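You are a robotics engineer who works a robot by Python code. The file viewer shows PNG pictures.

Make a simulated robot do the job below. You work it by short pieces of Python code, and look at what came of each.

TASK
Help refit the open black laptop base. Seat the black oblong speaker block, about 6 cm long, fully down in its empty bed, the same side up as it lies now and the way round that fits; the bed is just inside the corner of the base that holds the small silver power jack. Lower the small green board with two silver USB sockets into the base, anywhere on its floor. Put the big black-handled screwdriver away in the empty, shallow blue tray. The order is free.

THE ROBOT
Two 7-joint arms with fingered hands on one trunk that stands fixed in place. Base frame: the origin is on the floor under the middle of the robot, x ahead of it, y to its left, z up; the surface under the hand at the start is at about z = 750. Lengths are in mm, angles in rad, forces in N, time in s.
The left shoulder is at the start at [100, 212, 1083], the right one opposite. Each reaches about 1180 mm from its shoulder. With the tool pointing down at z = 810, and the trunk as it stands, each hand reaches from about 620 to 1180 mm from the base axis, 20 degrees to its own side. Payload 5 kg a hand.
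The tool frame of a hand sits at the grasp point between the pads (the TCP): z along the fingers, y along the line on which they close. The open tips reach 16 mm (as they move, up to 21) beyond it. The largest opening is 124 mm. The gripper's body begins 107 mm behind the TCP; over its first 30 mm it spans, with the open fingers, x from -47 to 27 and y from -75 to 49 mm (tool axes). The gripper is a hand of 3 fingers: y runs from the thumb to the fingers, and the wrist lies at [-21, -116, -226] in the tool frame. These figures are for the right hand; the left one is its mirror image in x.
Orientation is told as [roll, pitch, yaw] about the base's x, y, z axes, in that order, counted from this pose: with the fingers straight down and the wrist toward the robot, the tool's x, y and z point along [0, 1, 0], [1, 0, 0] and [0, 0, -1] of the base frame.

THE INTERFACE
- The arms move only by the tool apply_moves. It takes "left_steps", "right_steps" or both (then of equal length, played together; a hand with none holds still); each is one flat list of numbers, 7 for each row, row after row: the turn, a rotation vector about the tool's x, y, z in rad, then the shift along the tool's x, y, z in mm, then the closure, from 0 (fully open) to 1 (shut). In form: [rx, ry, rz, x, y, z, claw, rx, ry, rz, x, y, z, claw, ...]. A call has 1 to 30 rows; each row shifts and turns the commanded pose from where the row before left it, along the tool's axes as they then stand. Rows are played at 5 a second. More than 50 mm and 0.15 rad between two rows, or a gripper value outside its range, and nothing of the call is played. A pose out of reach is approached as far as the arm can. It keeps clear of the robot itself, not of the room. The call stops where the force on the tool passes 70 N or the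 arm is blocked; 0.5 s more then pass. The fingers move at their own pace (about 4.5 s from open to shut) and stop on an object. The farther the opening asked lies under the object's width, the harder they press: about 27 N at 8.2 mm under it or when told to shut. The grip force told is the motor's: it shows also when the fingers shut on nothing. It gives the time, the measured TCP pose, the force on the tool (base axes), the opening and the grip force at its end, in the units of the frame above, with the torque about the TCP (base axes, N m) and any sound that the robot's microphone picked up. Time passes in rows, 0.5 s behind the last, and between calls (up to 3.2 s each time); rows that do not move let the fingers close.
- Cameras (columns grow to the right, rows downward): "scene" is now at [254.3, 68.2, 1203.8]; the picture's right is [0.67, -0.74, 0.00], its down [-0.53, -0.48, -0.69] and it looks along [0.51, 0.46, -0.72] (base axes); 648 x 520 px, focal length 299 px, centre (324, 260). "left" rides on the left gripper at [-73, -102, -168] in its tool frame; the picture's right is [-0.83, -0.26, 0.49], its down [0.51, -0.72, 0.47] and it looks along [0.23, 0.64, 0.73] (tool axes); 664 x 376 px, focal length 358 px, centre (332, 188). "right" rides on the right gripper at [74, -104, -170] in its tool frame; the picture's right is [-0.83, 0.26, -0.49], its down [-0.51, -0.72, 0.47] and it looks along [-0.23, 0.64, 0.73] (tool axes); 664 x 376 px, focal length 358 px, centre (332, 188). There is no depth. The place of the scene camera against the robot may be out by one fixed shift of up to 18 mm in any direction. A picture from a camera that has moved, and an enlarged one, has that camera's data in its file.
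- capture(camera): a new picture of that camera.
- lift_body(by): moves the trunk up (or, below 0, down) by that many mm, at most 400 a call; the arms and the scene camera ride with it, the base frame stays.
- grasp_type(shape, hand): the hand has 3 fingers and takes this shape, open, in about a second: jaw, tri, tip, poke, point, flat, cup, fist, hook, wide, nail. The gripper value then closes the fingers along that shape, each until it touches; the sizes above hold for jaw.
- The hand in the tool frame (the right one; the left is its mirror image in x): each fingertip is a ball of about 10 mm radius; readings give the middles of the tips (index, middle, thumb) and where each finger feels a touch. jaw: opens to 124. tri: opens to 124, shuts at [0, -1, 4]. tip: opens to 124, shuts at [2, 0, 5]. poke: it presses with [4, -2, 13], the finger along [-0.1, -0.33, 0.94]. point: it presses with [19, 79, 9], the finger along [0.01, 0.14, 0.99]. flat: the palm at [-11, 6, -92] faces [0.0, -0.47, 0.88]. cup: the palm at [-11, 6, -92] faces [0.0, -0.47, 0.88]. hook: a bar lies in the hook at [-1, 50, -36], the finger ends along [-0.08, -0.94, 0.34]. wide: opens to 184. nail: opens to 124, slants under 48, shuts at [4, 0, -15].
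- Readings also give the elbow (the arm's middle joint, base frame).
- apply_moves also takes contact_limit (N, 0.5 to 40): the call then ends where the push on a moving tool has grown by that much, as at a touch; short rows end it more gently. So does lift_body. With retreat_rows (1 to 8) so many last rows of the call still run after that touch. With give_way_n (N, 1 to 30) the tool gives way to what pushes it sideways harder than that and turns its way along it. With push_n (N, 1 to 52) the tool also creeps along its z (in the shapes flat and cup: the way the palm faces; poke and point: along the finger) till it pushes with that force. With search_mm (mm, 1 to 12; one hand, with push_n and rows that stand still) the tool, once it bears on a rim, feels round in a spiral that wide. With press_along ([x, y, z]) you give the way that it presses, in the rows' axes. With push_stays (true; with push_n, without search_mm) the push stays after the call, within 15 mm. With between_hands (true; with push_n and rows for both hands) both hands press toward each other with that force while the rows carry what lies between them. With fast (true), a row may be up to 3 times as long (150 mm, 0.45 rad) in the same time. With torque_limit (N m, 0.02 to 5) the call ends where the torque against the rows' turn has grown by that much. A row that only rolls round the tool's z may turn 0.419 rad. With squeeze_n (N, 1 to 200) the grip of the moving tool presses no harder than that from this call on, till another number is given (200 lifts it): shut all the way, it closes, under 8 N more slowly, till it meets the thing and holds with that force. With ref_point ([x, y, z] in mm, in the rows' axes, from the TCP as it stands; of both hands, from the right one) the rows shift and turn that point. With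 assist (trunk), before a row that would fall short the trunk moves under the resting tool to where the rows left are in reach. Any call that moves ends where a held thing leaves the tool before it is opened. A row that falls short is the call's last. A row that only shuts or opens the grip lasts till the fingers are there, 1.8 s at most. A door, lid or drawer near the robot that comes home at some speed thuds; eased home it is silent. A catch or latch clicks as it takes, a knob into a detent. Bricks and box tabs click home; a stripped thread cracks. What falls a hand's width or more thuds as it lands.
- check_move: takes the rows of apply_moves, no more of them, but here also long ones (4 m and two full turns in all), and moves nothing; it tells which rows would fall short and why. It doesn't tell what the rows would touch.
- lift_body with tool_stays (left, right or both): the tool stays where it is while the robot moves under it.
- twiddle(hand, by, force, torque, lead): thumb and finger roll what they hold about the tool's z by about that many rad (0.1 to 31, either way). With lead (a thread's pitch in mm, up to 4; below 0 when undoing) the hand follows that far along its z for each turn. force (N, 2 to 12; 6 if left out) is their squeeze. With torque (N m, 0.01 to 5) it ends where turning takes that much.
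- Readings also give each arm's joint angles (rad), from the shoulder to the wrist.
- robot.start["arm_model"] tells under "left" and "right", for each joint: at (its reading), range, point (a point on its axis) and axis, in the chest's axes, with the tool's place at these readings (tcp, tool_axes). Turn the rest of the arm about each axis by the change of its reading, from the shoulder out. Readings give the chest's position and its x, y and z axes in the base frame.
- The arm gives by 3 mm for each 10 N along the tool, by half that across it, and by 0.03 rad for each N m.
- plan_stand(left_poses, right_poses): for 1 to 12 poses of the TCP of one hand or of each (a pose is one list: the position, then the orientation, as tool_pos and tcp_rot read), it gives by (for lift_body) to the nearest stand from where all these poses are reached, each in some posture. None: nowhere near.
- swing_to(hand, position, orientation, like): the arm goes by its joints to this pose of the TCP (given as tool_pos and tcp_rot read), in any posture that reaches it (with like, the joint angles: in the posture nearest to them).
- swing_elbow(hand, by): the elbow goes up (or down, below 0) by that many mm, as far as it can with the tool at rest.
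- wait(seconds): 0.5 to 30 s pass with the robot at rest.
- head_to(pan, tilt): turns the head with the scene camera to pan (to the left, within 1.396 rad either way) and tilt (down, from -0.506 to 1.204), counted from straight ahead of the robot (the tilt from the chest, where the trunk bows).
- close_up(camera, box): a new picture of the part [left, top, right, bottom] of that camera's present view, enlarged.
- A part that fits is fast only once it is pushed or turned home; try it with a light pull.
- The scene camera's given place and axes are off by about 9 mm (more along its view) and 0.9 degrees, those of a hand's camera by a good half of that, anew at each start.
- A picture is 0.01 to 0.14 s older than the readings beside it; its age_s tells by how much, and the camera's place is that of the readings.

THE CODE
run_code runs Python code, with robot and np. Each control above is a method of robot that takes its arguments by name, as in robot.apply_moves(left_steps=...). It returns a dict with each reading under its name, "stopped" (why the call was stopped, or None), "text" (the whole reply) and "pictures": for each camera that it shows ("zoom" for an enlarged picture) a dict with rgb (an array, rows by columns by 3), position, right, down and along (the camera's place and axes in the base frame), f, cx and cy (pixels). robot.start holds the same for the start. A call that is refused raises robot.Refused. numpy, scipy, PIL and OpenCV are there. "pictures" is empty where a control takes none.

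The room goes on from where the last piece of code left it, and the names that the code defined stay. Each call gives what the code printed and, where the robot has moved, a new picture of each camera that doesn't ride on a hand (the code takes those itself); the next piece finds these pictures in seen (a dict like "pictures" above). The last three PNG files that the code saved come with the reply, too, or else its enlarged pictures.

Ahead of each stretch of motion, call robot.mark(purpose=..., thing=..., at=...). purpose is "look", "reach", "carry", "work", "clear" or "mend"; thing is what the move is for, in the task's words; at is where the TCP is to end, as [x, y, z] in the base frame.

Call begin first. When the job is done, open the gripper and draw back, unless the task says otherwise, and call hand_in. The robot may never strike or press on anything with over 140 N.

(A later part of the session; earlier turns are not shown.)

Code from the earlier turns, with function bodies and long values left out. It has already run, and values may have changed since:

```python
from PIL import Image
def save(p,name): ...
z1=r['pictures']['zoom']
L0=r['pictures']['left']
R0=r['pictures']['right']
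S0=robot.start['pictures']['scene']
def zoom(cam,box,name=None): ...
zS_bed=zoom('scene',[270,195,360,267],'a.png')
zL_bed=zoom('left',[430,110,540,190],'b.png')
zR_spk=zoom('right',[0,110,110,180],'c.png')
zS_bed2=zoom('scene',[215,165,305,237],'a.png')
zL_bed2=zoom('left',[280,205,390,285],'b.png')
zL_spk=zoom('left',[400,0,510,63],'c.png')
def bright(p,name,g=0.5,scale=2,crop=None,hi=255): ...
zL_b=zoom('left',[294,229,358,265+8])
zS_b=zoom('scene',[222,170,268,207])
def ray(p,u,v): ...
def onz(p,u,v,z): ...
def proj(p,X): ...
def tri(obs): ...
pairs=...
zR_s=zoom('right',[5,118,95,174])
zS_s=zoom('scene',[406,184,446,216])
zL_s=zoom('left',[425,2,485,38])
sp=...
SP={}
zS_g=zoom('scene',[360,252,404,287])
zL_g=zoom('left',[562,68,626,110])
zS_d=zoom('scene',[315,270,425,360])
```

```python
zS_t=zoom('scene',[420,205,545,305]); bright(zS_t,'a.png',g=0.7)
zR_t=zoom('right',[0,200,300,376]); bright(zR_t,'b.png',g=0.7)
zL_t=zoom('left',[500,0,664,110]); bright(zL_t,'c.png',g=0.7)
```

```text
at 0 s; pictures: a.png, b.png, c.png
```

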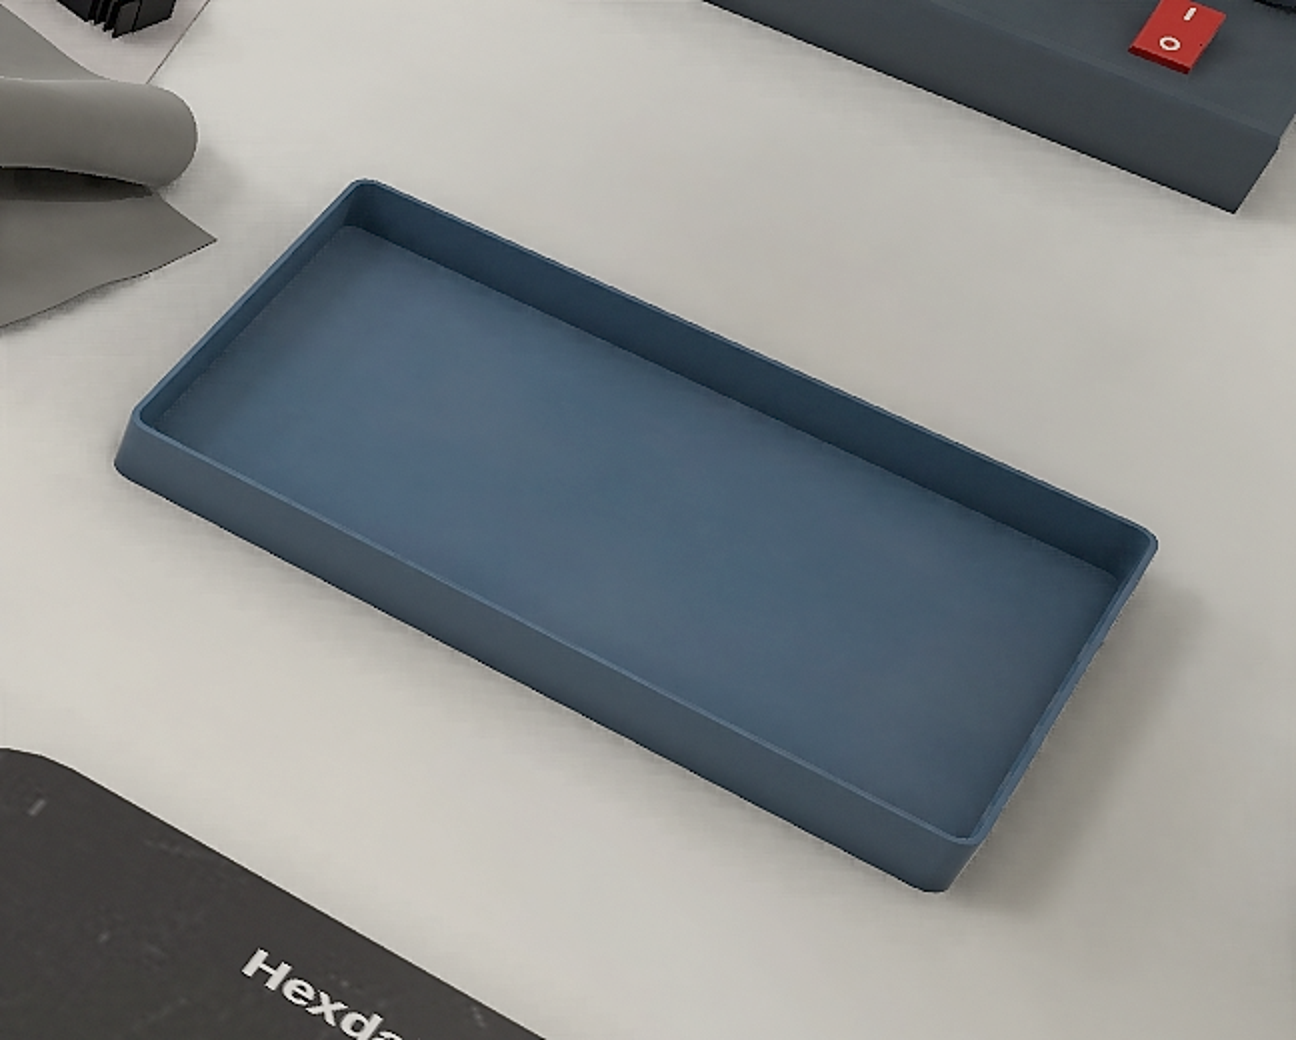

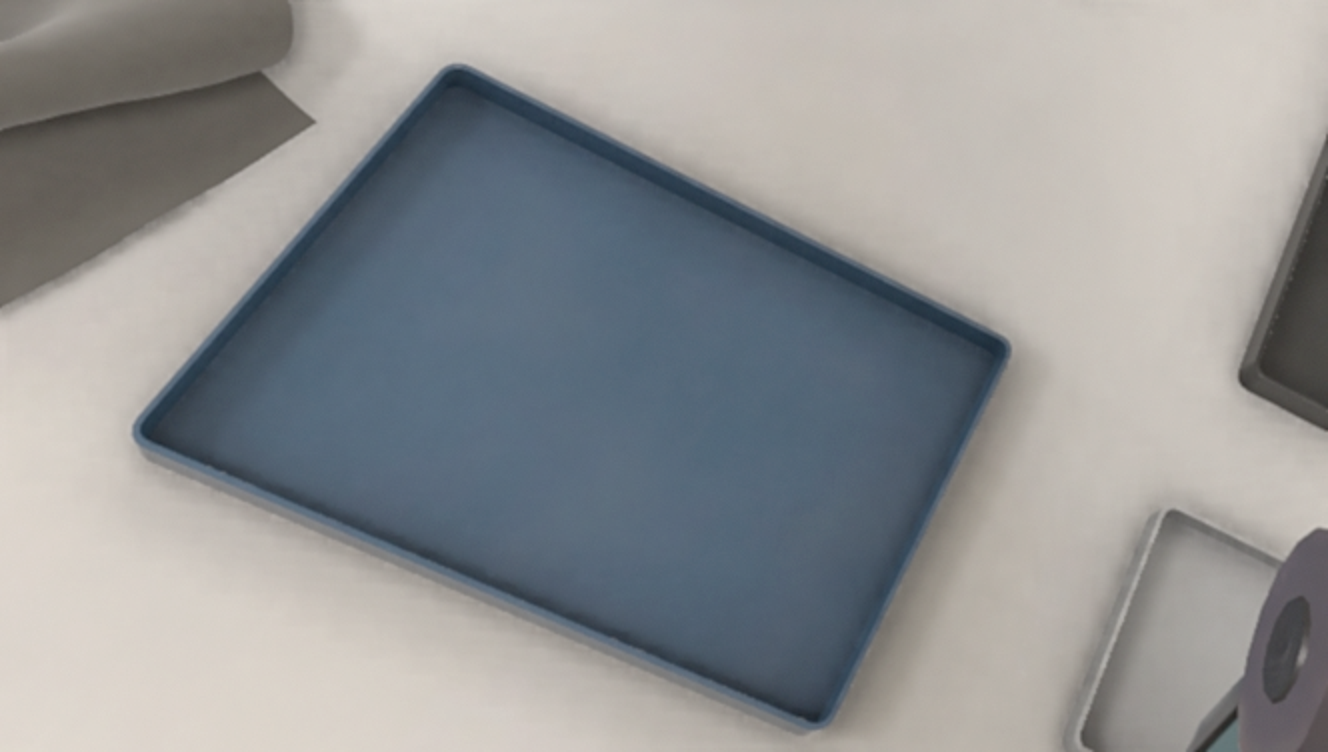

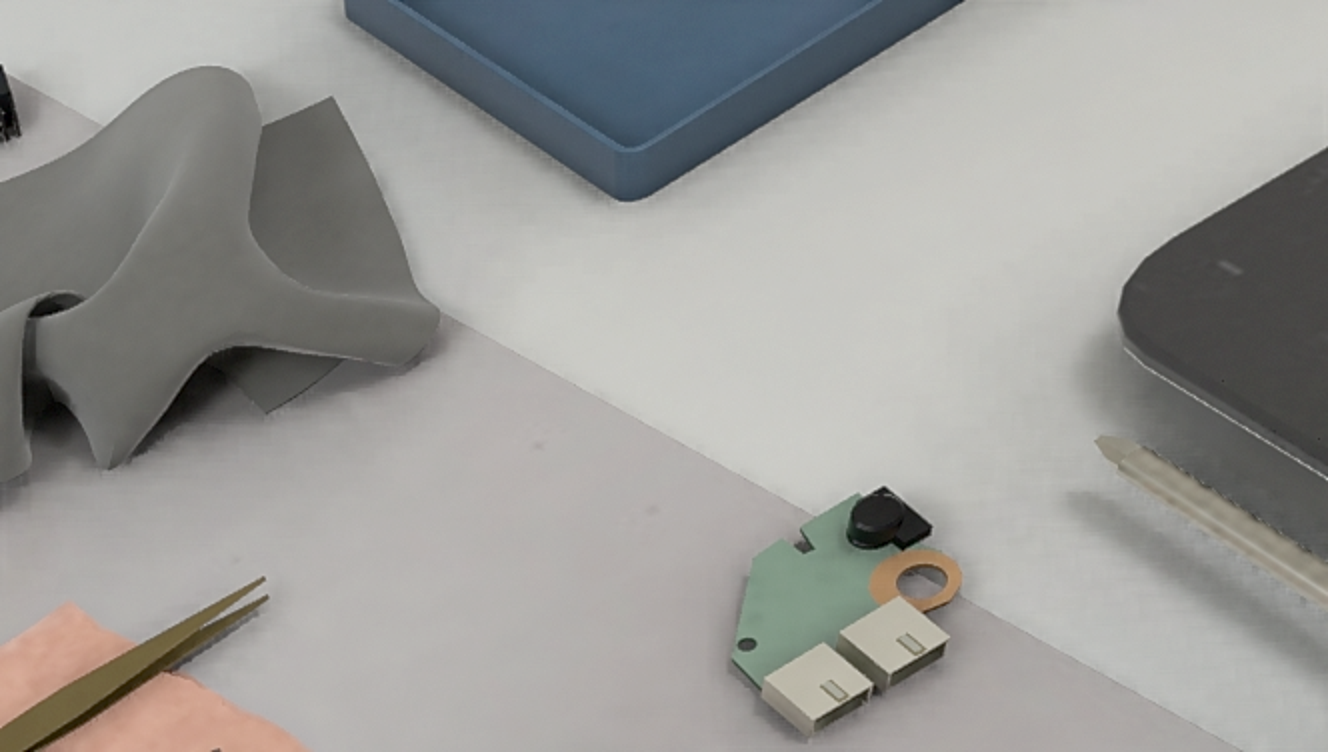

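```python
from scipy.optimize import least_squares
from scipy.spatial.transform import Rotation as Rot
for p in [S0,z1,zS_bed,zS_bed2,zS_b,zS_s,zS_g,zS_d,zS_t]: p['cam']='scene'
for p in [L0,zL_bed,zL_bed2,zL_spk,zL_b,zL_s,zL_g,zL_t]: p['cam']='left'
for p in [R0,zR_spk,zR_s,zR_t]: p['cam']='right'
def zoom(cam,box,name=None):
    r=robot.close_up(camera=cam,box=[int(round(b)) for b in box]); p=r['pictures']['zoom']; p['cam']=cam
    if name: save(p,name)
    return p
def cap(cam,name=None):
    p=robot.capture(camera=cam)['pictures'][cam]; p['cam']=cam
    if name: save(p,name)
    return p
OBS={}
def add(k,p,uv,s=2): OBS.setdefault(k,[]).append((p,uv[0]/s,uv[1]/s))
for k,(a,b) in pairs.items():
    if k in('wall2top',): continue
    add('bed_'+k,zL_b,a);add('bed_'+k,zS_b,b)
for k,(a,b,c) in sp.items():
    add('sp_'+k,zR_s,a);add('sp_'+k,zS_s,b);add('sp_'+k,zL_s,c)
g={'u1fl':((221,511),(566,668)),'u1fr':((361,586),(725,573)),'u1bl':((329,388),(441,560)),'u1br':((471,468),(597,464)),'u2fl':((404,614),(769,545)),'u2fr':((549,697),(928,452)),'u2bl':((514,490),(638,438)),'u2br':((659,573),(795,343)),'u2frb':((546,752),(918,503)),'u1flb':((217,565),(559,717)),'hole':((481,379),(396,470)),'ring':((775,654),(854,305)),'c1':((765,325),(411,245)),'c2':((843,367),(487,192)),'c3':((890,389),(535,163)),'blk':((1044,491),(756,54)),'blk2':((931,609),(883,160)),'c0':((432,362),(356,506)),'spot':((942,162),(146,117))}
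for k,(a,b) in g.items(): add('g_'+k,zS_g,a);add('g_'+k,zL_g,b)
add('cl2',zS_t,(217,240));add('cl2',zR_t,(316,122));add('cl2',zL_t,(333,96))
add('t_nl',zS_t,(137,415));add('t_nl',zR_t,(138,433));add('t_nl',zL_t,(631,150))
add('t_fl',zS_t,(362,181));add('t_fl',zR_t,(455,67))
add('t_fr',zS_t,(1154,540));add('t_fr',zR_t,(1008,347))
add('t_nr',zS_t,(968,841));add('t_nr',zR_t,(818,723))
add('scratch',zS_t,(38,806));add('scratch',zL_t,(1230,268))
add('sd_tip',zS_g,(1256,808));add('sd_tip',zL_t,(1098,440))
CAL={c:np.zeros(6) for c in['scene','left','right']}
def cor(p,cal=None):
    c=(cal or CAL)[p['cam']]
    Rm=np.array([p['right'],p['down'],p['along']],float).T
    U,_,Vt=np.linalg.svd(Rm);Rm=U@Vt
    R2=Rm@Rot.from_rotvec(c[3:]).as_matrix()
    return dict(position=np.array(p['position'])+Rm@c[:3],right=R2[:,0],down=R2[:,1],along=R2[:,2],f=p['f'],cx=p['cx'],cy=p['cy'],rgb=p.get('rgb'),cam=p['cam'])
ZFIX={'g_spot':(750.5,0.7),'sp_Ab':(750.5,0.7),'sp_Fb':(750.5,0.7)}
KNOWN=[]
def ba(sig=0.0006,verbose=True):
    ks=[k for k in OBS if len(OBS[k])>1]
    X0=[tri([(cor(p),u,v) for p,u,v in OBS[k]])[0] for k in ks]
    cams=['scene','left','right']
    x0=np.concatenate([CAL[c] for c in cams]+X0)
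    def res(x):
        cal={c:x[6*i:6*i+6] for i,c in enumerate(cams)}
        r=[cal['scene']/np.array([8,8,10,.009,.009,.009]),cal['left']/np.array([2.7,2.7,4,.005,.005,.005]),cal['right']/np.array([2.7,2.7,4,.005,.005,.005])]
        cache={}
        for i,k in enumerate(ks):
            X=x[18+3*i:21+3*i]
            for p,u,v in OBS[k]:
                if id(p) not in cache: cache[id(p)]=cor(p,cal)
                r.append((proj(cache[id(p)],X)-[u,v])/p['f']/sig)
            if k in ZFIX: r.append([(X[2]-ZFIX[k][0])/ZFIX[k][1]])
        for p,u,v,X,s in KNOWN:
            r.append((proj(cor(p,cal),X)-[u,v])/p['f']/s)
        return np.concatenate(r)
    s=least_squares(res,x0,x_scale=np.concatenate([np.tile([1,1,1,.002,.002,.002],3),np.ones(3*len(ks))]))
    for i,c in enumerate(cams): CAL[c]=s.x[6*i:6*i+6]
    P={k:s.x[18+3*i:21+3*i] for i,k in enumerate(ks)}
    cov=np.linalg.inv(s.jac.T@s.jac); sd=np.sqrt(np.diag(cov))
    print('cost',2*s.cost,len(s.fun)-len(x0))
    for i,c in enumerate(cams): print(c,CAL[c][:3],np.degrees(CAL[c][3:]),'sd',sd[6*i:6*i+3],np.degrees(sd[6*i+3:6*i+6]))
    if verbose:
        for i,k in enumerate(ks): print(k,P[k],tri([(cor(p),u,v) for p,u,v in OBS[k]])[1],sd[18+3*i:21+3*i])
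    return P
P=ba()
```

```text
cost 31.291323557592403 75
scene [-4.77  1.99 12.09] [ 0.56  0.34 -0.26] sd [2.95 2.42 3.47] [0.19 0.24 0.23]
left [ 0.83 -1.28 -7.88] [-0.26  0.37  0.11] sd [2.39 2.2  2.83] [0.18 0.22 0.19]
right [-1.53 -1.21  3.96] [-0.27  0.12 -0.15] sd [2.45 2.3  2.13] [0.23 0.25 0.2 ]
bed_pad1 [621.76 719.73 759.01] [0.02, 0.02] [3.55 3.56 3.68]
bed_boss [644.58 719.27 769.69] [0.09, 0.09] [3.61 3.55 3.53]
bed_ribtopR [609.61 708.59 764.49] [0.2, 0.2] [3.46 3.45 3.6 ]
bed_ribtopL [608.84 725.4  765.05] [0.04, 0.04] [3.53 3.61 3.77]
bed_ribbotR [608.98 708.27 757.03] [0.02, 0.02] [3.46 3.45 3.63]
bed_screw [639.36 676.38 773.87] [0.01, 0.01] [3.4  3.19 3.15]
bed_hole [641.68 688.98 773.13] [0.02, 0.02] [3.46 3.28 3.26]
bed_line [608.83 685.91 756.98] [0.02, 0.02] [3.37 3.27 3.42]
bed_line2 [594.71 685.94 756.82] [0.05, 0.05] [3.33 3.26 3.48]
sp_A [913.47 342.23 761.23] [0.03, 0.21, 0.18] [3.25 2.69 0.67]
sp_B [932.85 335.9  761.27] [0.06, 0.03, 0.04] [3.32 2.72 0.69]
sp_C [913.88 282.1  760.81] [0.1, 0.14, 0.09] [3.24 2.67 0.67]
sp_D [902.27 286.22 760.78] [0.14, 0.2, 0.15] [3.2  2.66 0.65]
sp_E [904.92 294.22 761.15] [0.15, 0.05, 0.17] [3.21 2.66 0.65]
sp_F [898.48 296.49 760.98] [0.14, 0.13, 0.16] [3.18 2.65 0.64]
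sp_Ab [913.57 342.53 751.05] [0.01, 0.02, 0.02] [3.28 2.71 0.54]
sp_Fb [898.45 296.48 750.78] [0.06, 0.0, 0.06] [3.21 2.67 0.52]
sp_b1 [931.06 324.62 761.19] [0.12, 0.07, 0.07] [3.31 2.71 0.68]
sp_b2 [924.52 304.72 760.98] [0.04, 0.09, 0.09] [3.28 2.69 0.67]
sp_cloth [893.56 328.55 752.1 ] [0.04, 0.05, 0.03] [3.2  2.67 0.65]
g_u1fl [618.08 281.04 754.66] [0.17, 0.17] [2.63 2.47 0.97]
g_u1fr [618.04 269.6  755.48] [0.07, 0.07] [2.62 2.48 0.96]
g_u1bl [630.42 281.45 756.59] [0.07, 0.07] [2.64 2.47 0.95]
g_u1br [630.64 269.75 756.95] [0.0, 0.0] [2.63 2.47 0.93]
g_u2fl [618.37 266.13 755.15] [0.18, 0.18] [2.62 2.48 0.95]
g_u2fr [618.61 254.61 755.24] [0.11, 0.11] [2.62 2.48 0.95]
g_u2bl [631.   266.49 756.77] [0.05, 0.05] [2.63 2.48 0.93]
g_u2br [631.26 254.84 756.91] [0.0, 0.0] [2.63 2.48 0.93]
g_u2frb [619.24 254.41 749.11] [0.03, 0.03] [2.63 2.49 0.95]
g_u1flb [618.54 281.01 748.7 ] [0.06, 0.06] [2.64 2.48 0.97]
g_hole [642.2  276.27 752.13] [0.0, 0.0] [2.66 2.48 0.92]
g_ring [635.26 247.16 751.27] [0.02, 0.02] [2.65 2.49 0.92]
g_c1 [658.08 263.83 753.99] [0.08, 0.08] [2.67 2.49 0.88]
g_c2 [658.59 257.58 754.01] [0.09, 0.09] [2.67 2.49 0.88]
g_c3 [658.65 253.92 754.21] [0.02, 0.02] [2.67 2.49 0.88]
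g_blk [655.28 239.86 756.75] [0.04, 0.04] [2.66 2.49 0.89]
g_blk2 [642.26 240.1  755.38] [0.03, 0.03] [2.65 2.49 0.91]
g_c0 [641.43 279.87 751.82] [0.05, 0.05] [2.66 2.48 0.93]
g_spot [684.66 265.77 749.63] [0.09, 0.09] [2.67 2.5  0.6 ]
cl2 [844.6  234.66 749.6 ] [0.18, 0.17, 0.06] [3.04 2.61 0.7 ]
t_nl [763.38 215.45 762.02] [0.39, 0.31, 0.31] [2.82 2.53 0.75]
t_fl [869.23 215.05 761.89] [0.36, 0.36] [3.08 2.62 0.99]
t_fr [868.73  48.56 761.4 ] [0.0, 0.0] [3.19 2.83 1.78]
t_nr [762.85  49.95 761.41] [0.16, 0.16] [2.9  2.72 1.51]
scratch [652.81 177.93 764.86] [0.12, 0.12] [2.67 2.52 1.  ]
sd_tip [637.72 213.17 759.69] [0.13, 0.13] [2.64 2.5  0.95]
at 0 s; pictures: none, as the robot has not moved
```

```python
zS_m=zoom('scene',[140,180,310,340]); bright(zS_m,'a.png',g=0.6)
zL_m=zoom('left',[370,200,664,376]); bright(zL_m,'b.png',g=0.6)
zL_m2=zoom('left',[370,10,510,110]); bright(zL_m2,'c.png',g=0.9)
```

```text
at 0 s; pictures: a.png, b.png, c.png
```

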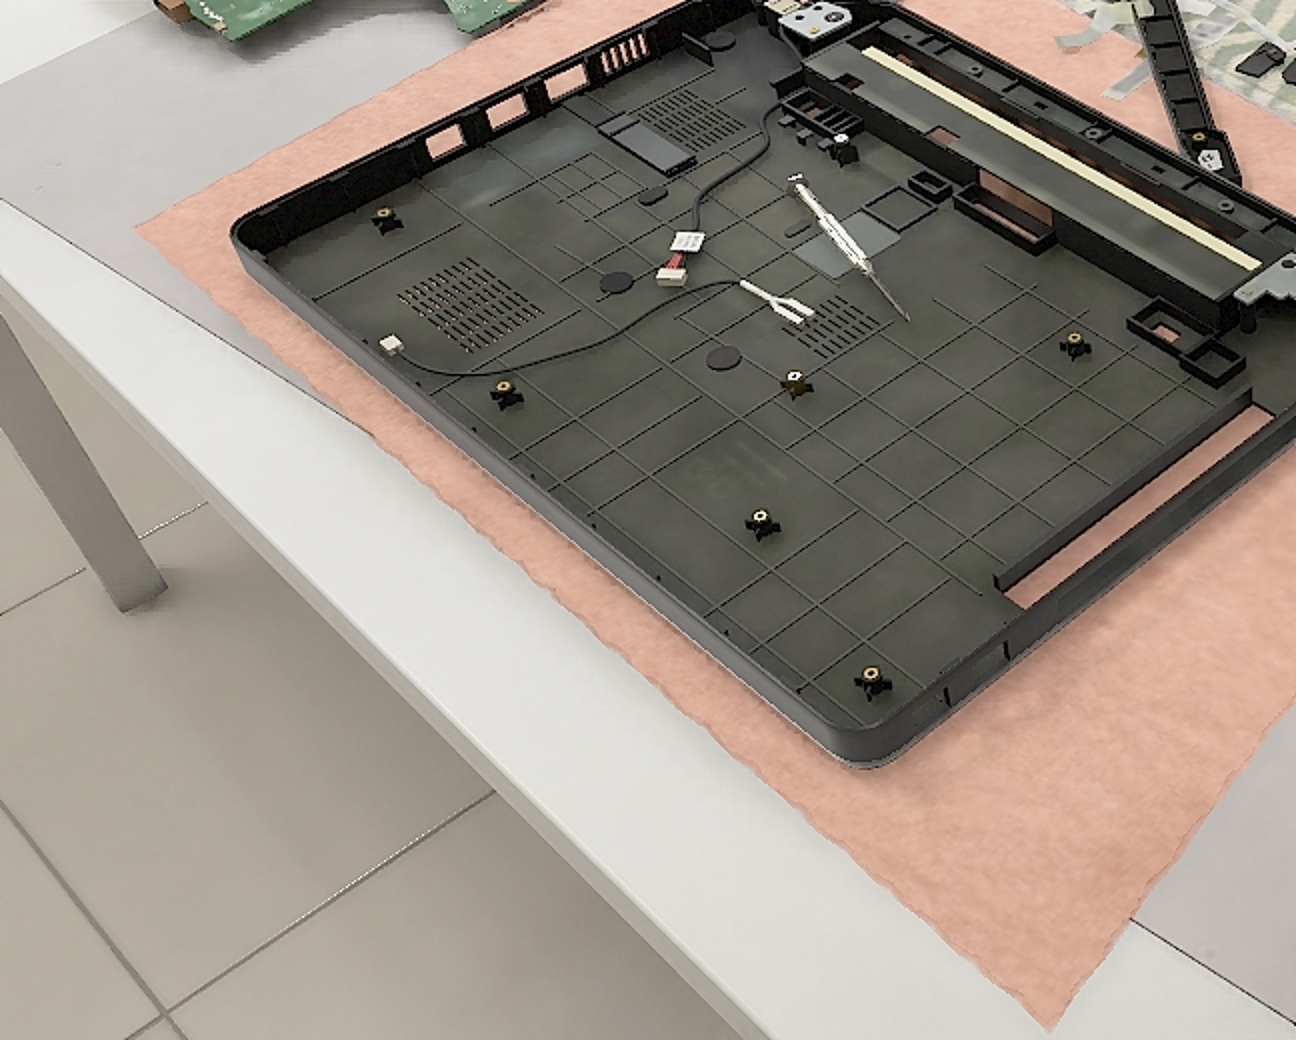

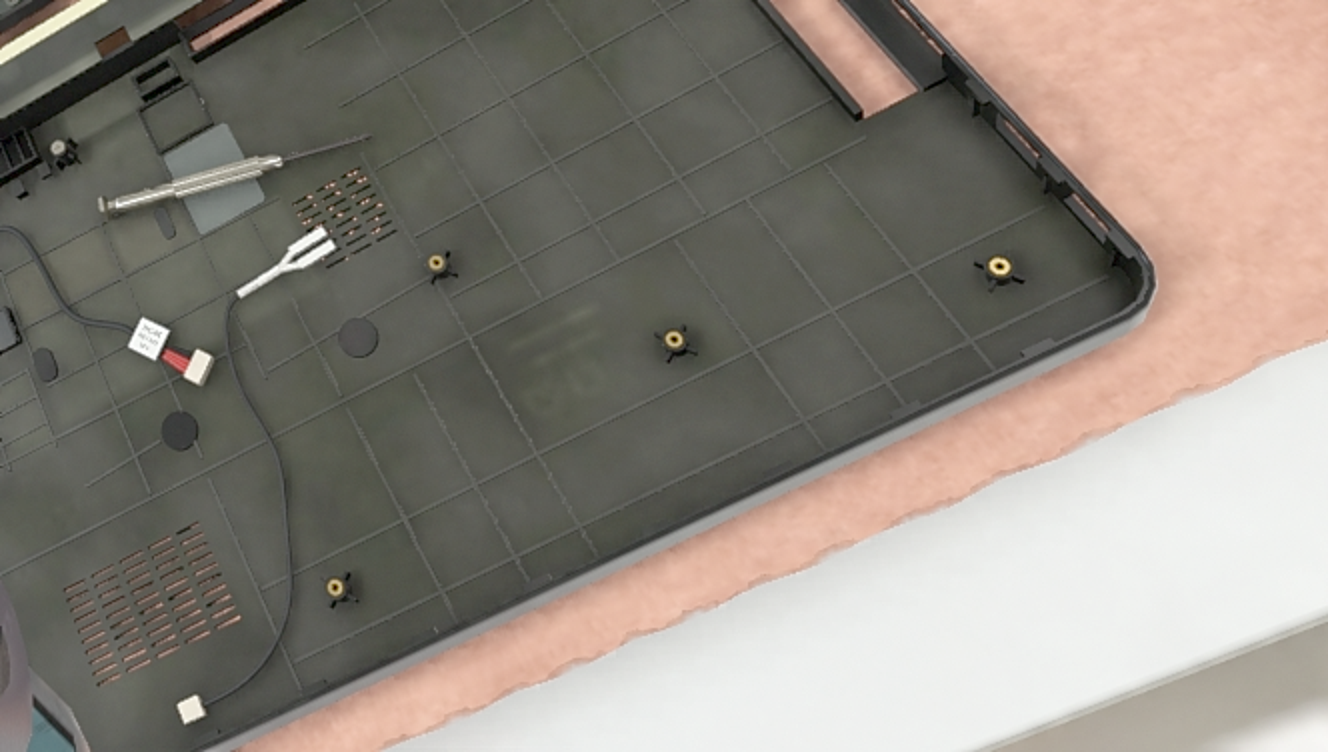

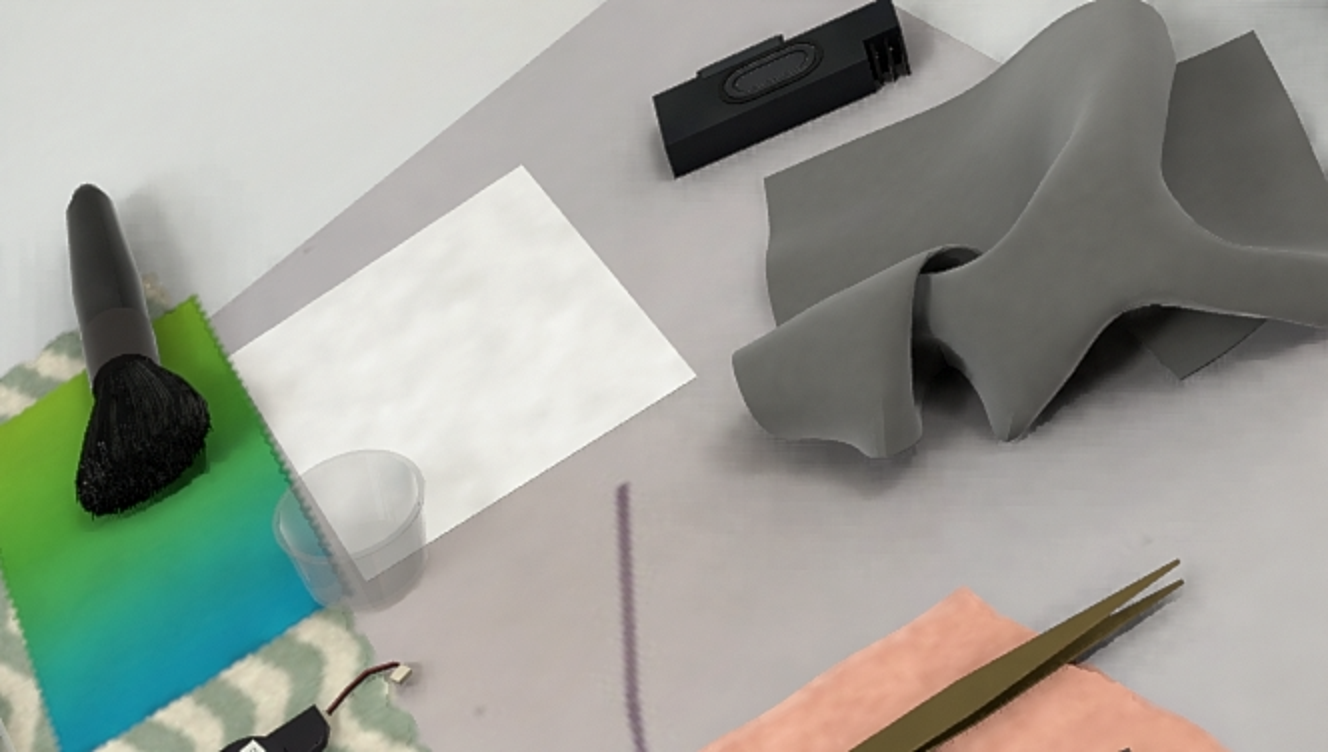

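```python
m={'post1':((871,673),(999,266)),'post2':((760,516),(674,340)),'post3':((794,376),(436,263)),'post4':((504,386),(336,587)),'disc1':((724,357),(358,337)),'disc2':((616,282),(180,430)),'x1':((818,607),(914,271)),'x2':((773,569),(751,349)),'x3':((574,402),(404,518))}
for k in ['post1','post2','post3','post4','disc1','disc2']:
    add(k,zS_m,m[k][0]);add(k,zL_m,m[k][1])
add('slotc',zS_m,(1002,593));add('slotc',zL_m,(861,120))
add('gr1',zS_m,(473,258));add('gr1',zL_m,(197,523))
LEVEL=[(['bed_line','bed_line2','bed_ribbotR','slotc'],0.4)]
def ba(sig=0.0005,verbose=True,only=None):
    ks=[k for k in OBS if len(OBS[k])>1]
    X0=[tri([(cor(p),u,v) for p,u,v in OBS[k]])[0] for k in ks]
    cams=['scene','left','right']
    x0=np.concatenate([CAL[c] for c in cams]+X0)
    def res(x):
        cal={c:x[6*i:6*i+6] for i,c in enumerate(cams)}
        r=[cal['scene']/np.array([8,8,10,.009,.009,.009]),cal['left']/np.array([2.7,2.7,4,.005,.005,.005]),cal['right']/np.array([2.7,2.7,4,.005,.005,.005])]
        cache={}
        for i,k in enumerate(ks):
            X=x[18+3*i:21+3*i]
            for p,u,v in OBS[k]:
                if id(p) not in cache: cache[id(p)]=cor(p,cal)
                r.append((proj(cache[id(p)],X)-[u,v])/p['f']/p.get('sig',sig))
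            if k in ZFIX: r.append([(X[2]-ZFIX[k][0])/ZFIX[k][1]])
        for grp,s in LEVEL:
            z=np.array([x[20+3*ks.index(k)] for k in grp]); r.append((z-z.mean())/s)
        for p,u,v,X,s in KNOWN:
            r.append((proj(cor(p,cal),X)-[u,v])/p['f']/s)
        return np.concatenate(r)
    s=least_squares(res,x0,x_scale=np.concatenate([np.tile([1,1,1,.002,.002,.002],3),np.ones(3*len(ks))]))
    for i,c in enumerate(cams): CAL[c]=s.x[6*i:6*i+6]
    P={k:s.x[18+3*i:21+3*i] for i,k in enumerate(ks)}
    cov=np.linalg.inv(s.jac.T@s.jac); sd=np.sqrt(np.diag(cov))
    print('cost',2*s.cost,len(s.fun)-len(x0))
    for i,c in enumerate(cams): print(c,CAL[c][:3],np.degrees(CAL[c][3:]),'sd',sd[6*i:6*i+3],np.degrees(sd[6*i+3:6*i+6]))
    if verbose:
        for i,k in enumerate(ks):
            if only is None or any(k.startswith(o) for o in only): print(k,P[k],tri([(cor(p),u,v) for p,u,v in OBS[k]])[1],sd[18+3*i:21+3*i])
    return P
P=ba()
```

```text
cost 379.7257320991574 87
scene [-10.13  -0.57  14.98] [ 0.52  0.78 -0.36] sd [2.56 1.95 3.07] [0.13 0.17 0.17]
left [  2.53  -2.37 -10.82] [-0.33 -0.18  0.18] sd [2.29 2.15 2.75] [0.17 0.2  0.17]
right [-2.33 -2.82  2.97] [-0.23  0.3   0.17] sd [2.44 2.21 2.05] [0.21 0.23 0.19]
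bed_pad1 [627.72 726.86 753.39] [0.25, 0.25] [3.07 3.17 1.59]
bed_boss [650.95 726.45 764.27] [0.13, 0.13] [3.09 3.17 1.53]
bed_ribtopR [615.06 715.17 759.3 ] [0.46, 0.46] [3.02 3.09 1.58]
bed_ribtopL [614.63 732.67 759.35] [0.33, 0.33] [3.05 3.18 1.62]
bed_ribbotR [614.19 714.6  752.14] [0.31, 0.31] [3.   3.09 1.4 ]
bed_screw [644.65 681.89 769.73] [0.02, 0.02] [2.98 2.95 1.45]
bed_hole [647.28 694.94 768.63] [0.02, 0.02] [3.01 3.01 1.47]
bed_line [613.87 691.71 752.28] [0.27, 0.27] [2.96 2.99 1.39]
bed_line2 [599.42 691.58 752.24] [0.28, 0.28] [2.94 2.98 1.4 ]
sp_A [917.7  344.6  760.99] [0.09, 0.41, 0.37] [3.18 2.62 0.6 ]
sp_B [937.25 338.22 760.97] [0.09, 0.16, 0.23] [3.24 2.65 0.62]
sp_C [917.84 284.2  760.55] [0.08, 0.14, 0.16] [3.17 2.6  0.61]
sp_D [906.13 288.35 760.55] [0.1, 0.21, 0.15] [3.13 2.58 0.6 ]
sp_E [908.84 296.38 760.93] [0.11, 0.06, 0.11] [3.14 2.59 0.59]
sp_F [902.35 298.67 760.77] [0.13, 0.14, 0.13] [3.12 2.58 0.59]
sp_Ab [917.82 344.89 750.82] [0.11, 0.2, 0.16] [3.21 2.64 0.51]
sp_Fb [902.34 298.66 750.57] [0.06, 0.07, 0.02] [3.15 2.59 0.5 ]
sp_b1 [935.39 326.89 760.89] [0.16, 0.07, 0.22] [3.23 2.64 0.62]
sp_b2 [928.69 306.91 760.69] [0.09, 0.16, 0.22] [3.21 2.62 0.61]
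sp_cloth [897.58 330.9  751.84] [0.15, 0.22, 0.14] [3.14 2.6  0.59]
g_u1fl [619.11 283.19 755.68] [0.18, 0.18] [2.59 2.34 0.85]
g_u1fr [619.05 271.8  756.52] [0.07, 0.07] [2.59 2.35 0.83]
g_u1bl [631.49 283.6  757.58] [0.06, 0.06] [2.6  2.34 0.83]
g_u1br [631.69 271.95 757.96] [0.01, 0.01] [2.6  2.35 0.81]
g_u2fl [619.38 268.35 756.19] [0.19, 0.19] [2.59 2.35 0.83]
g_u2fr [619.62 256.88 756.28] [0.11, 0.11] [2.59 2.36 0.82]
g_u2bl [632.05 268.7  757.77] [0.04, 0.04] [2.6  2.35 0.81]
g_u2br [632.3  257.1  757.91] [0.0, 0.0] [2.6  2.36 0.8 ]
g_u2frb [620.33 256.67 750.07] [0.04, 0.04] [2.6  2.36 0.83]
g_u1flb [619.65 283.17 749.64] [0.06, 0.06] [2.6  2.35 0.85]
g_hole [643.39 278.44 753.  ] [0.01, 0.01] [2.62 2.36 0.81]
g_ring [636.41 249.45 752.17] [0.0, 0.0] [2.61 2.37 0.79]
g_c1 [659.33 266.04 754.82] [0.08, 0.08] [2.63 2.37 0.77]
g_c2 [659.85 259.81 754.84] [0.08, 0.08] [2.63 2.37 0.77]
g_c3 [659.9  256.16 755.04] [0.04, 0.04] [2.63 2.37 0.76]
g_blk [656.47 242.16 757.63] [0.06, 0.06] [2.63 2.38 0.76]
g_blk2 [643.39 242.41 756.3 ] [0.01, 0.01] [2.61 2.38 0.77]
g_c0 [642.63 282.03 752.69] [0.04, 0.04] [2.62 2.35 0.81]
g_spot [686.36 267.9  749.98] [0.08, 0.08] [2.64 2.39 0.57]
cl2 [847.8  236.75 749.43] [0.18, 0.14, 0.05] [2.99 2.53 0.61]
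t_nl [765.89 217.64 762.16] [0.47, 0.23, 0.44] [2.79 2.45 0.63]
t_fl [872.23 216.85 762.22] [0.46, 0.46] [3.03 2.54 0.81]
t_fr [870.1   50.08 763.36] [0.07, 0.07] [3.13 2.76 1.12]
t_nr [764.36  51.96 762.76] [0.14, 0.14] [2.86 2.66 1.01]
scratch [653.96 180.44 765.68] [0.21, 0.21] [2.64 2.43 0.75]
sd_tip [638.79 215.58 760.63] [0.17, 0.17] [2.61 2.39 0.77]
post1 [447.03 409.13 760.7 ] [0.07, 0.07] [2.58 2.29 1.42]
post2 [464.48 484.26 760.22] [0.28, 0.28] [2.63 2.34 1.53]
post3 [512.75 529.02 760.2 ] [0.24, 0.24] [2.66 2.42 1.49]
post4 [444.21 596.26 759.38] [0.7, 0.7] [2.75 2.56 1.79]
disc1 [505.69 560.09 754.6 ] [0.45, 0.45] [2.7  2.49 1.57]
disc2 [504.81 622.22 754.01] [0.43, 0.43] [2.78 2.66 1.68]
slotc [497.79 410.54 752.41] [0.26, 0.26] [2.58 2.3  1.3 ]
gr1 [462.33 617.1  795.67] [3.08, 3.08] [2.73 2.58 1.76]
at 0 s; pictures: none, as the robot has not moved
```

```python
del OBS['gr1']
P=ba(only=['bed','post','sp_A','sp_C','sd','t_','slot','scratch'])
import cv2
def rect(p,z,x0,x1,y0,y1,s=8,grid=10,g=0.6,hi=160):
    # plan view: up=+x, left=+y
    c=cor(p)
    ys=np.arange(y1,y0,-1/s); xs=np.arange(x1,x0,-1/s)
    Y,X=np.meshgrid(ys,xs); Q=np.stack([X,Y,np.full_like(X,z)],-1)-c['position']
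    a=Q@c['along']; u=c['cx']+c['f']*(Q@c['right'])/a-0.5; v=c['cy']+c['f']*(Q@c['down'])/a-0.5
    im=cv2.remap(np.ascontiguousarray(p['rgb']),u.astype(np.float32),v.astype(np.float32),cv2.INTER_CUBIC)
    im=(np.clip(im/hi,0,1)**g*255).astype(np.uint8)
    if grid:
        ov=im.copy()
        for x in range(int(np.ceil(x0/grid))*grid,int(x1)+1,grid):
            r=int((x1-x)*s); cv2.line(ov,(0,r),(im.shape[1],r),(0,255,255),1)
        for y in range(int(np.ceil(y0/grid))*grid,int(y1)+1,grid):
            r=int((y1-y)*s); cv2.line(ov,(r,0),(r,im.shape[0]),(0,255,255),1)
        im=cv2.addWeighted(im,0.75,ov,0.25,0)
        for x in range(int(np.ceil(x0/grid))*grid,int(x1)+1,grid): cv2.putText(im,str(x),(2,int((x1-x)*s)-2),0,0.4,(255,0,0),1)
        for y in range(int(np.ceil(y0/grid))*grid,int(y1)+1,grid): cv2.putText(im,str(y),(int((y1-y)*s)+2,12),0,0.4,(255,0,0),1)
    return im
# speaker frame: s along A->F, t to the bump side
e1=P['sp_F']-P['sp_A']+P['sp_C']-P['sp_B'];e1[2]=0;e1/=np.linalg.norm(e1);e2=np.array([-e1[1],e1[0],0])
print(np.degrees(np.arctan2(e2[1],e2[0])))
cR=cor(zR_s)
for k in ['A','B','C','D','E','F','b1','b2']:
    d=P['sp_'+k]-P['sp_A']; X=onz(cR,sp[k][0][0]/2,sp[k][0][1]/2,761)-onz(cR,sp['A'][0][0]/2,sp['A'][0][1]/2,761);print(k,round(d@e1,1),round(d@e2,1),'|',round(X@e1,1),round(X@e2,1))
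zf=P['bed_ribbotR'][2]
Image.fromarray(rect(zL_b,zf,595,670,655,745,s=13)).save('a.png')
Image.fromarray(rect(zS_b,zf,595,670,655,745,s=13)).save('b.png')
```

```text
cost 46.029251980531335 86
scene [-7.09  0.22 13.03] [ 0.29  0.67 -0.51] sd [2.57 1.95 3.08] [0.13 0.17 0.17]
left [ 1.44 -1.29 -8.02] [-0.28  0.5  -0.07] sd [2.29 2.15 2.75] [0.17 0.2  0.17]
right [-1.41 -1.69  3.45] [-0.39  0.28 -0.22] sd [2.44 2.21 2.05] [0.21 0.23 0.19]
bed_pad1 [623.59 719.95 753.65] [0.0, 0.0] [3.05 3.15 1.57]
bed_boss [646.53 719.54 764.45] [0.02, 0.02] [3.07 3.15 1.52]
bed_ribtopR [611.28 708.67 759.35] [0.19, 0.19] [3.   3.07 1.57]
bed_ribtopL [610.65 725.76 759.59] [0.03, 0.03] [3.04 3.16 1.6 ]
bed_ribbotR [610.71 708.38 751.73] [0.03, 0.03] [2.98 3.07 1.39]
bed_screw [640.91 676.04 769.41] [0.13, 0.13] [2.96 2.93 1.44]
bed_hole [643.34 688.8  768.45] [0.1, 0.1] [2.99 2.99 1.46]
bed_line [610.54 685.84 751.82] [0.02, 0.02] [2.95 2.97 1.38]
bed_line2 [596.26 685.78 751.77] [0.02, 0.02] [2.93 2.96 1.39]
sp_A [913.59 340.74 760.84] [0.05, 0.25, 0.22] [3.17 2.62 0.6 ]
sp_C [913.88 280.58 760.8 ] [0.07, 0.1, 0.08] [3.16 2.6  0.61]
sp_Ab [913.62 340.96 750.78] [0.07, 0.07, 0.0] [3.19 2.63 0.51]
t_nl [763.18 214.01 762.71] [0.42, 0.28, 0.33] [2.78 2.45 0.62]
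t_fl [868.91 213.49 762.67] [0.42, 0.42] [3.02 2.54 0.81]
t_fr [867.67  47.37 764.04] [0.01, 0.01] [3.12 2.76 1.12]
t_nr [762.3   48.85 763.69] [0.17, 0.17] [2.85 2.66 1.01]
scratch [652.29 176.64 766.17] [0.14, 0.14] [2.63 2.44 0.75]
sd_tip [637.24 211.73 760.77] [0.13, 0.13] [2.61 2.4  0.76]
post1 [446.11 405.68 759.02] [0.08, 0.08] [2.58 2.3  1.41]
post2 [463.44 480.86 758.51] [0.02, 0.02] [2.63 2.34 1.52]
post3 [511.37 525.37 758.74] [0.02, 0.02] [2.66 2.42 1.48]
post4 [443.   592.49 757.91] [0.15, 0.15] [2.75 2.55 1.78]
slotc [496.57 406.95 751.44] [0.14, 0.14] [2.58 2.31 1.29]
-18.959491076875405
A 0.0 0.0 | 0.0 0.0
B -0.3 20.4 | -0.3 20.4
C 56.8 19.8 | 56.8 19.8
D 56.7 7.5 | 56.7 7.5
E 48.2 7.4 | 48.1 7.5
F 48.2 0.6 | 48.1 0.6
b1 11.0 22.4 | 11.0 22.3
b2 31.9 22.6 | 32.0 22.5
at 0 s; pictures: a.png, b.png
```

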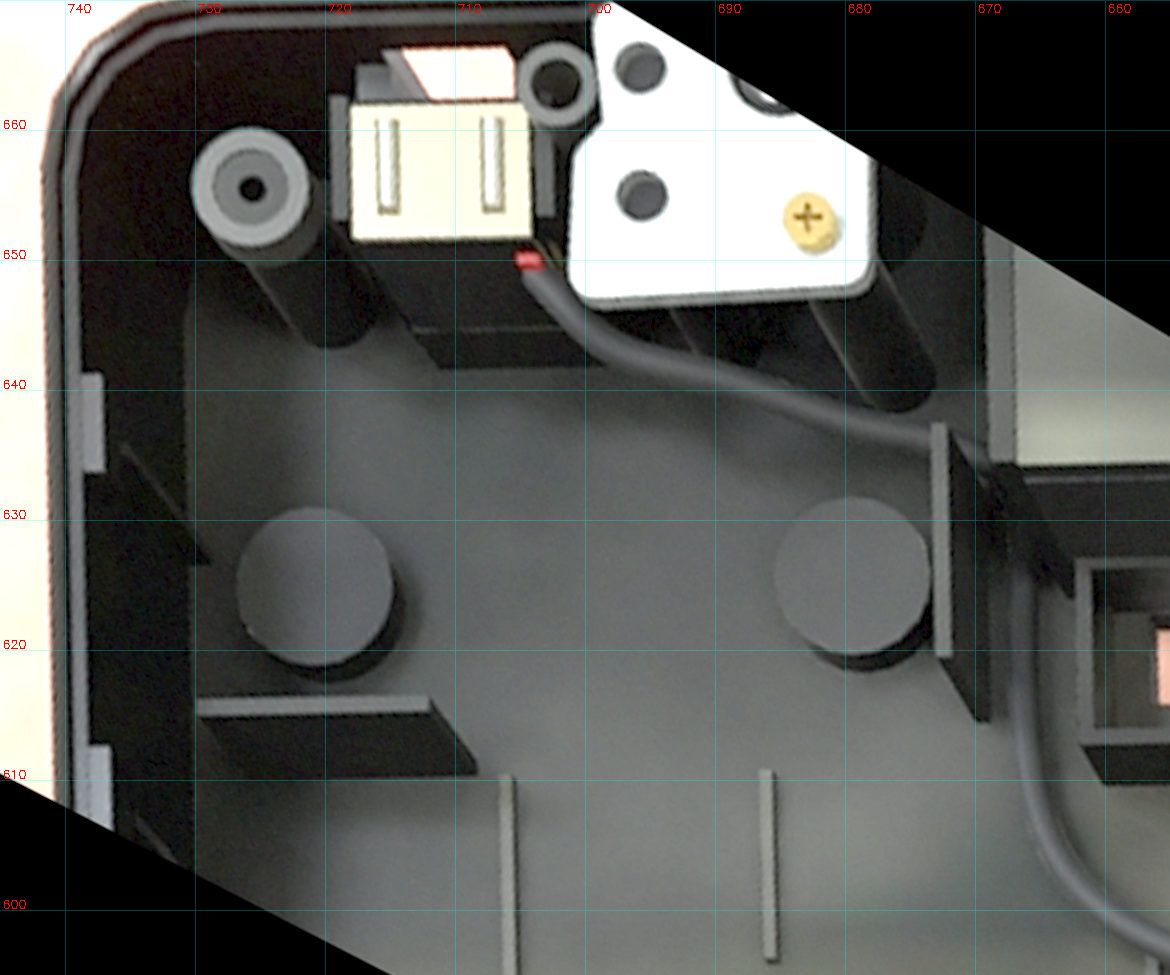

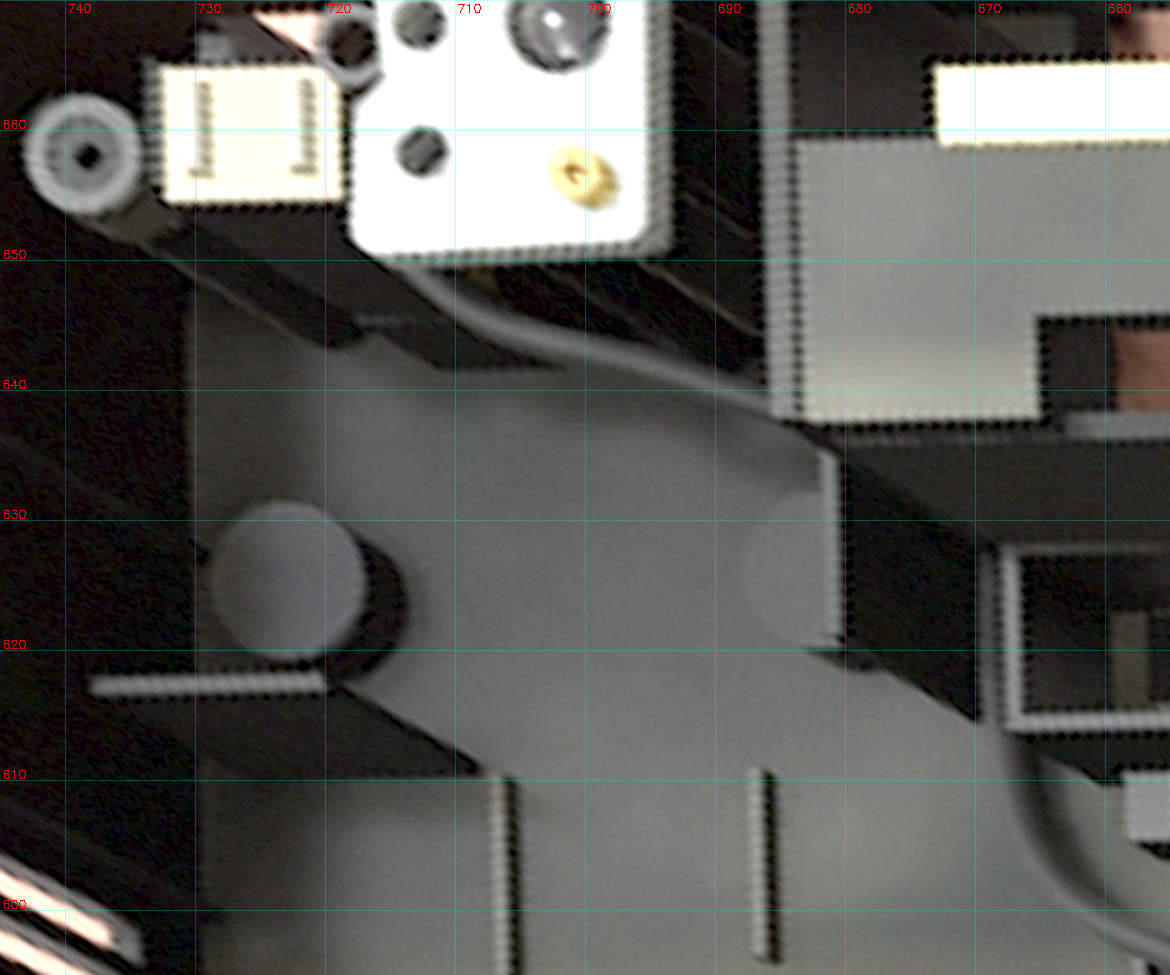

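```python
a=zoom('scene',[70,30,230,135]); bright(a,'a.png',g=0.7)
b=zoom('left',[220,100,340,210]); bright(b,'b.png',g=0.7)
c=zoom('scene',[590,110,648,175]); bright(c,'c.png',g=0.7)
zS_fl,zL_fl,zS_fr=a,b,c
```

```text
at 0 s; pictures: a.png, b.png, c.png
```

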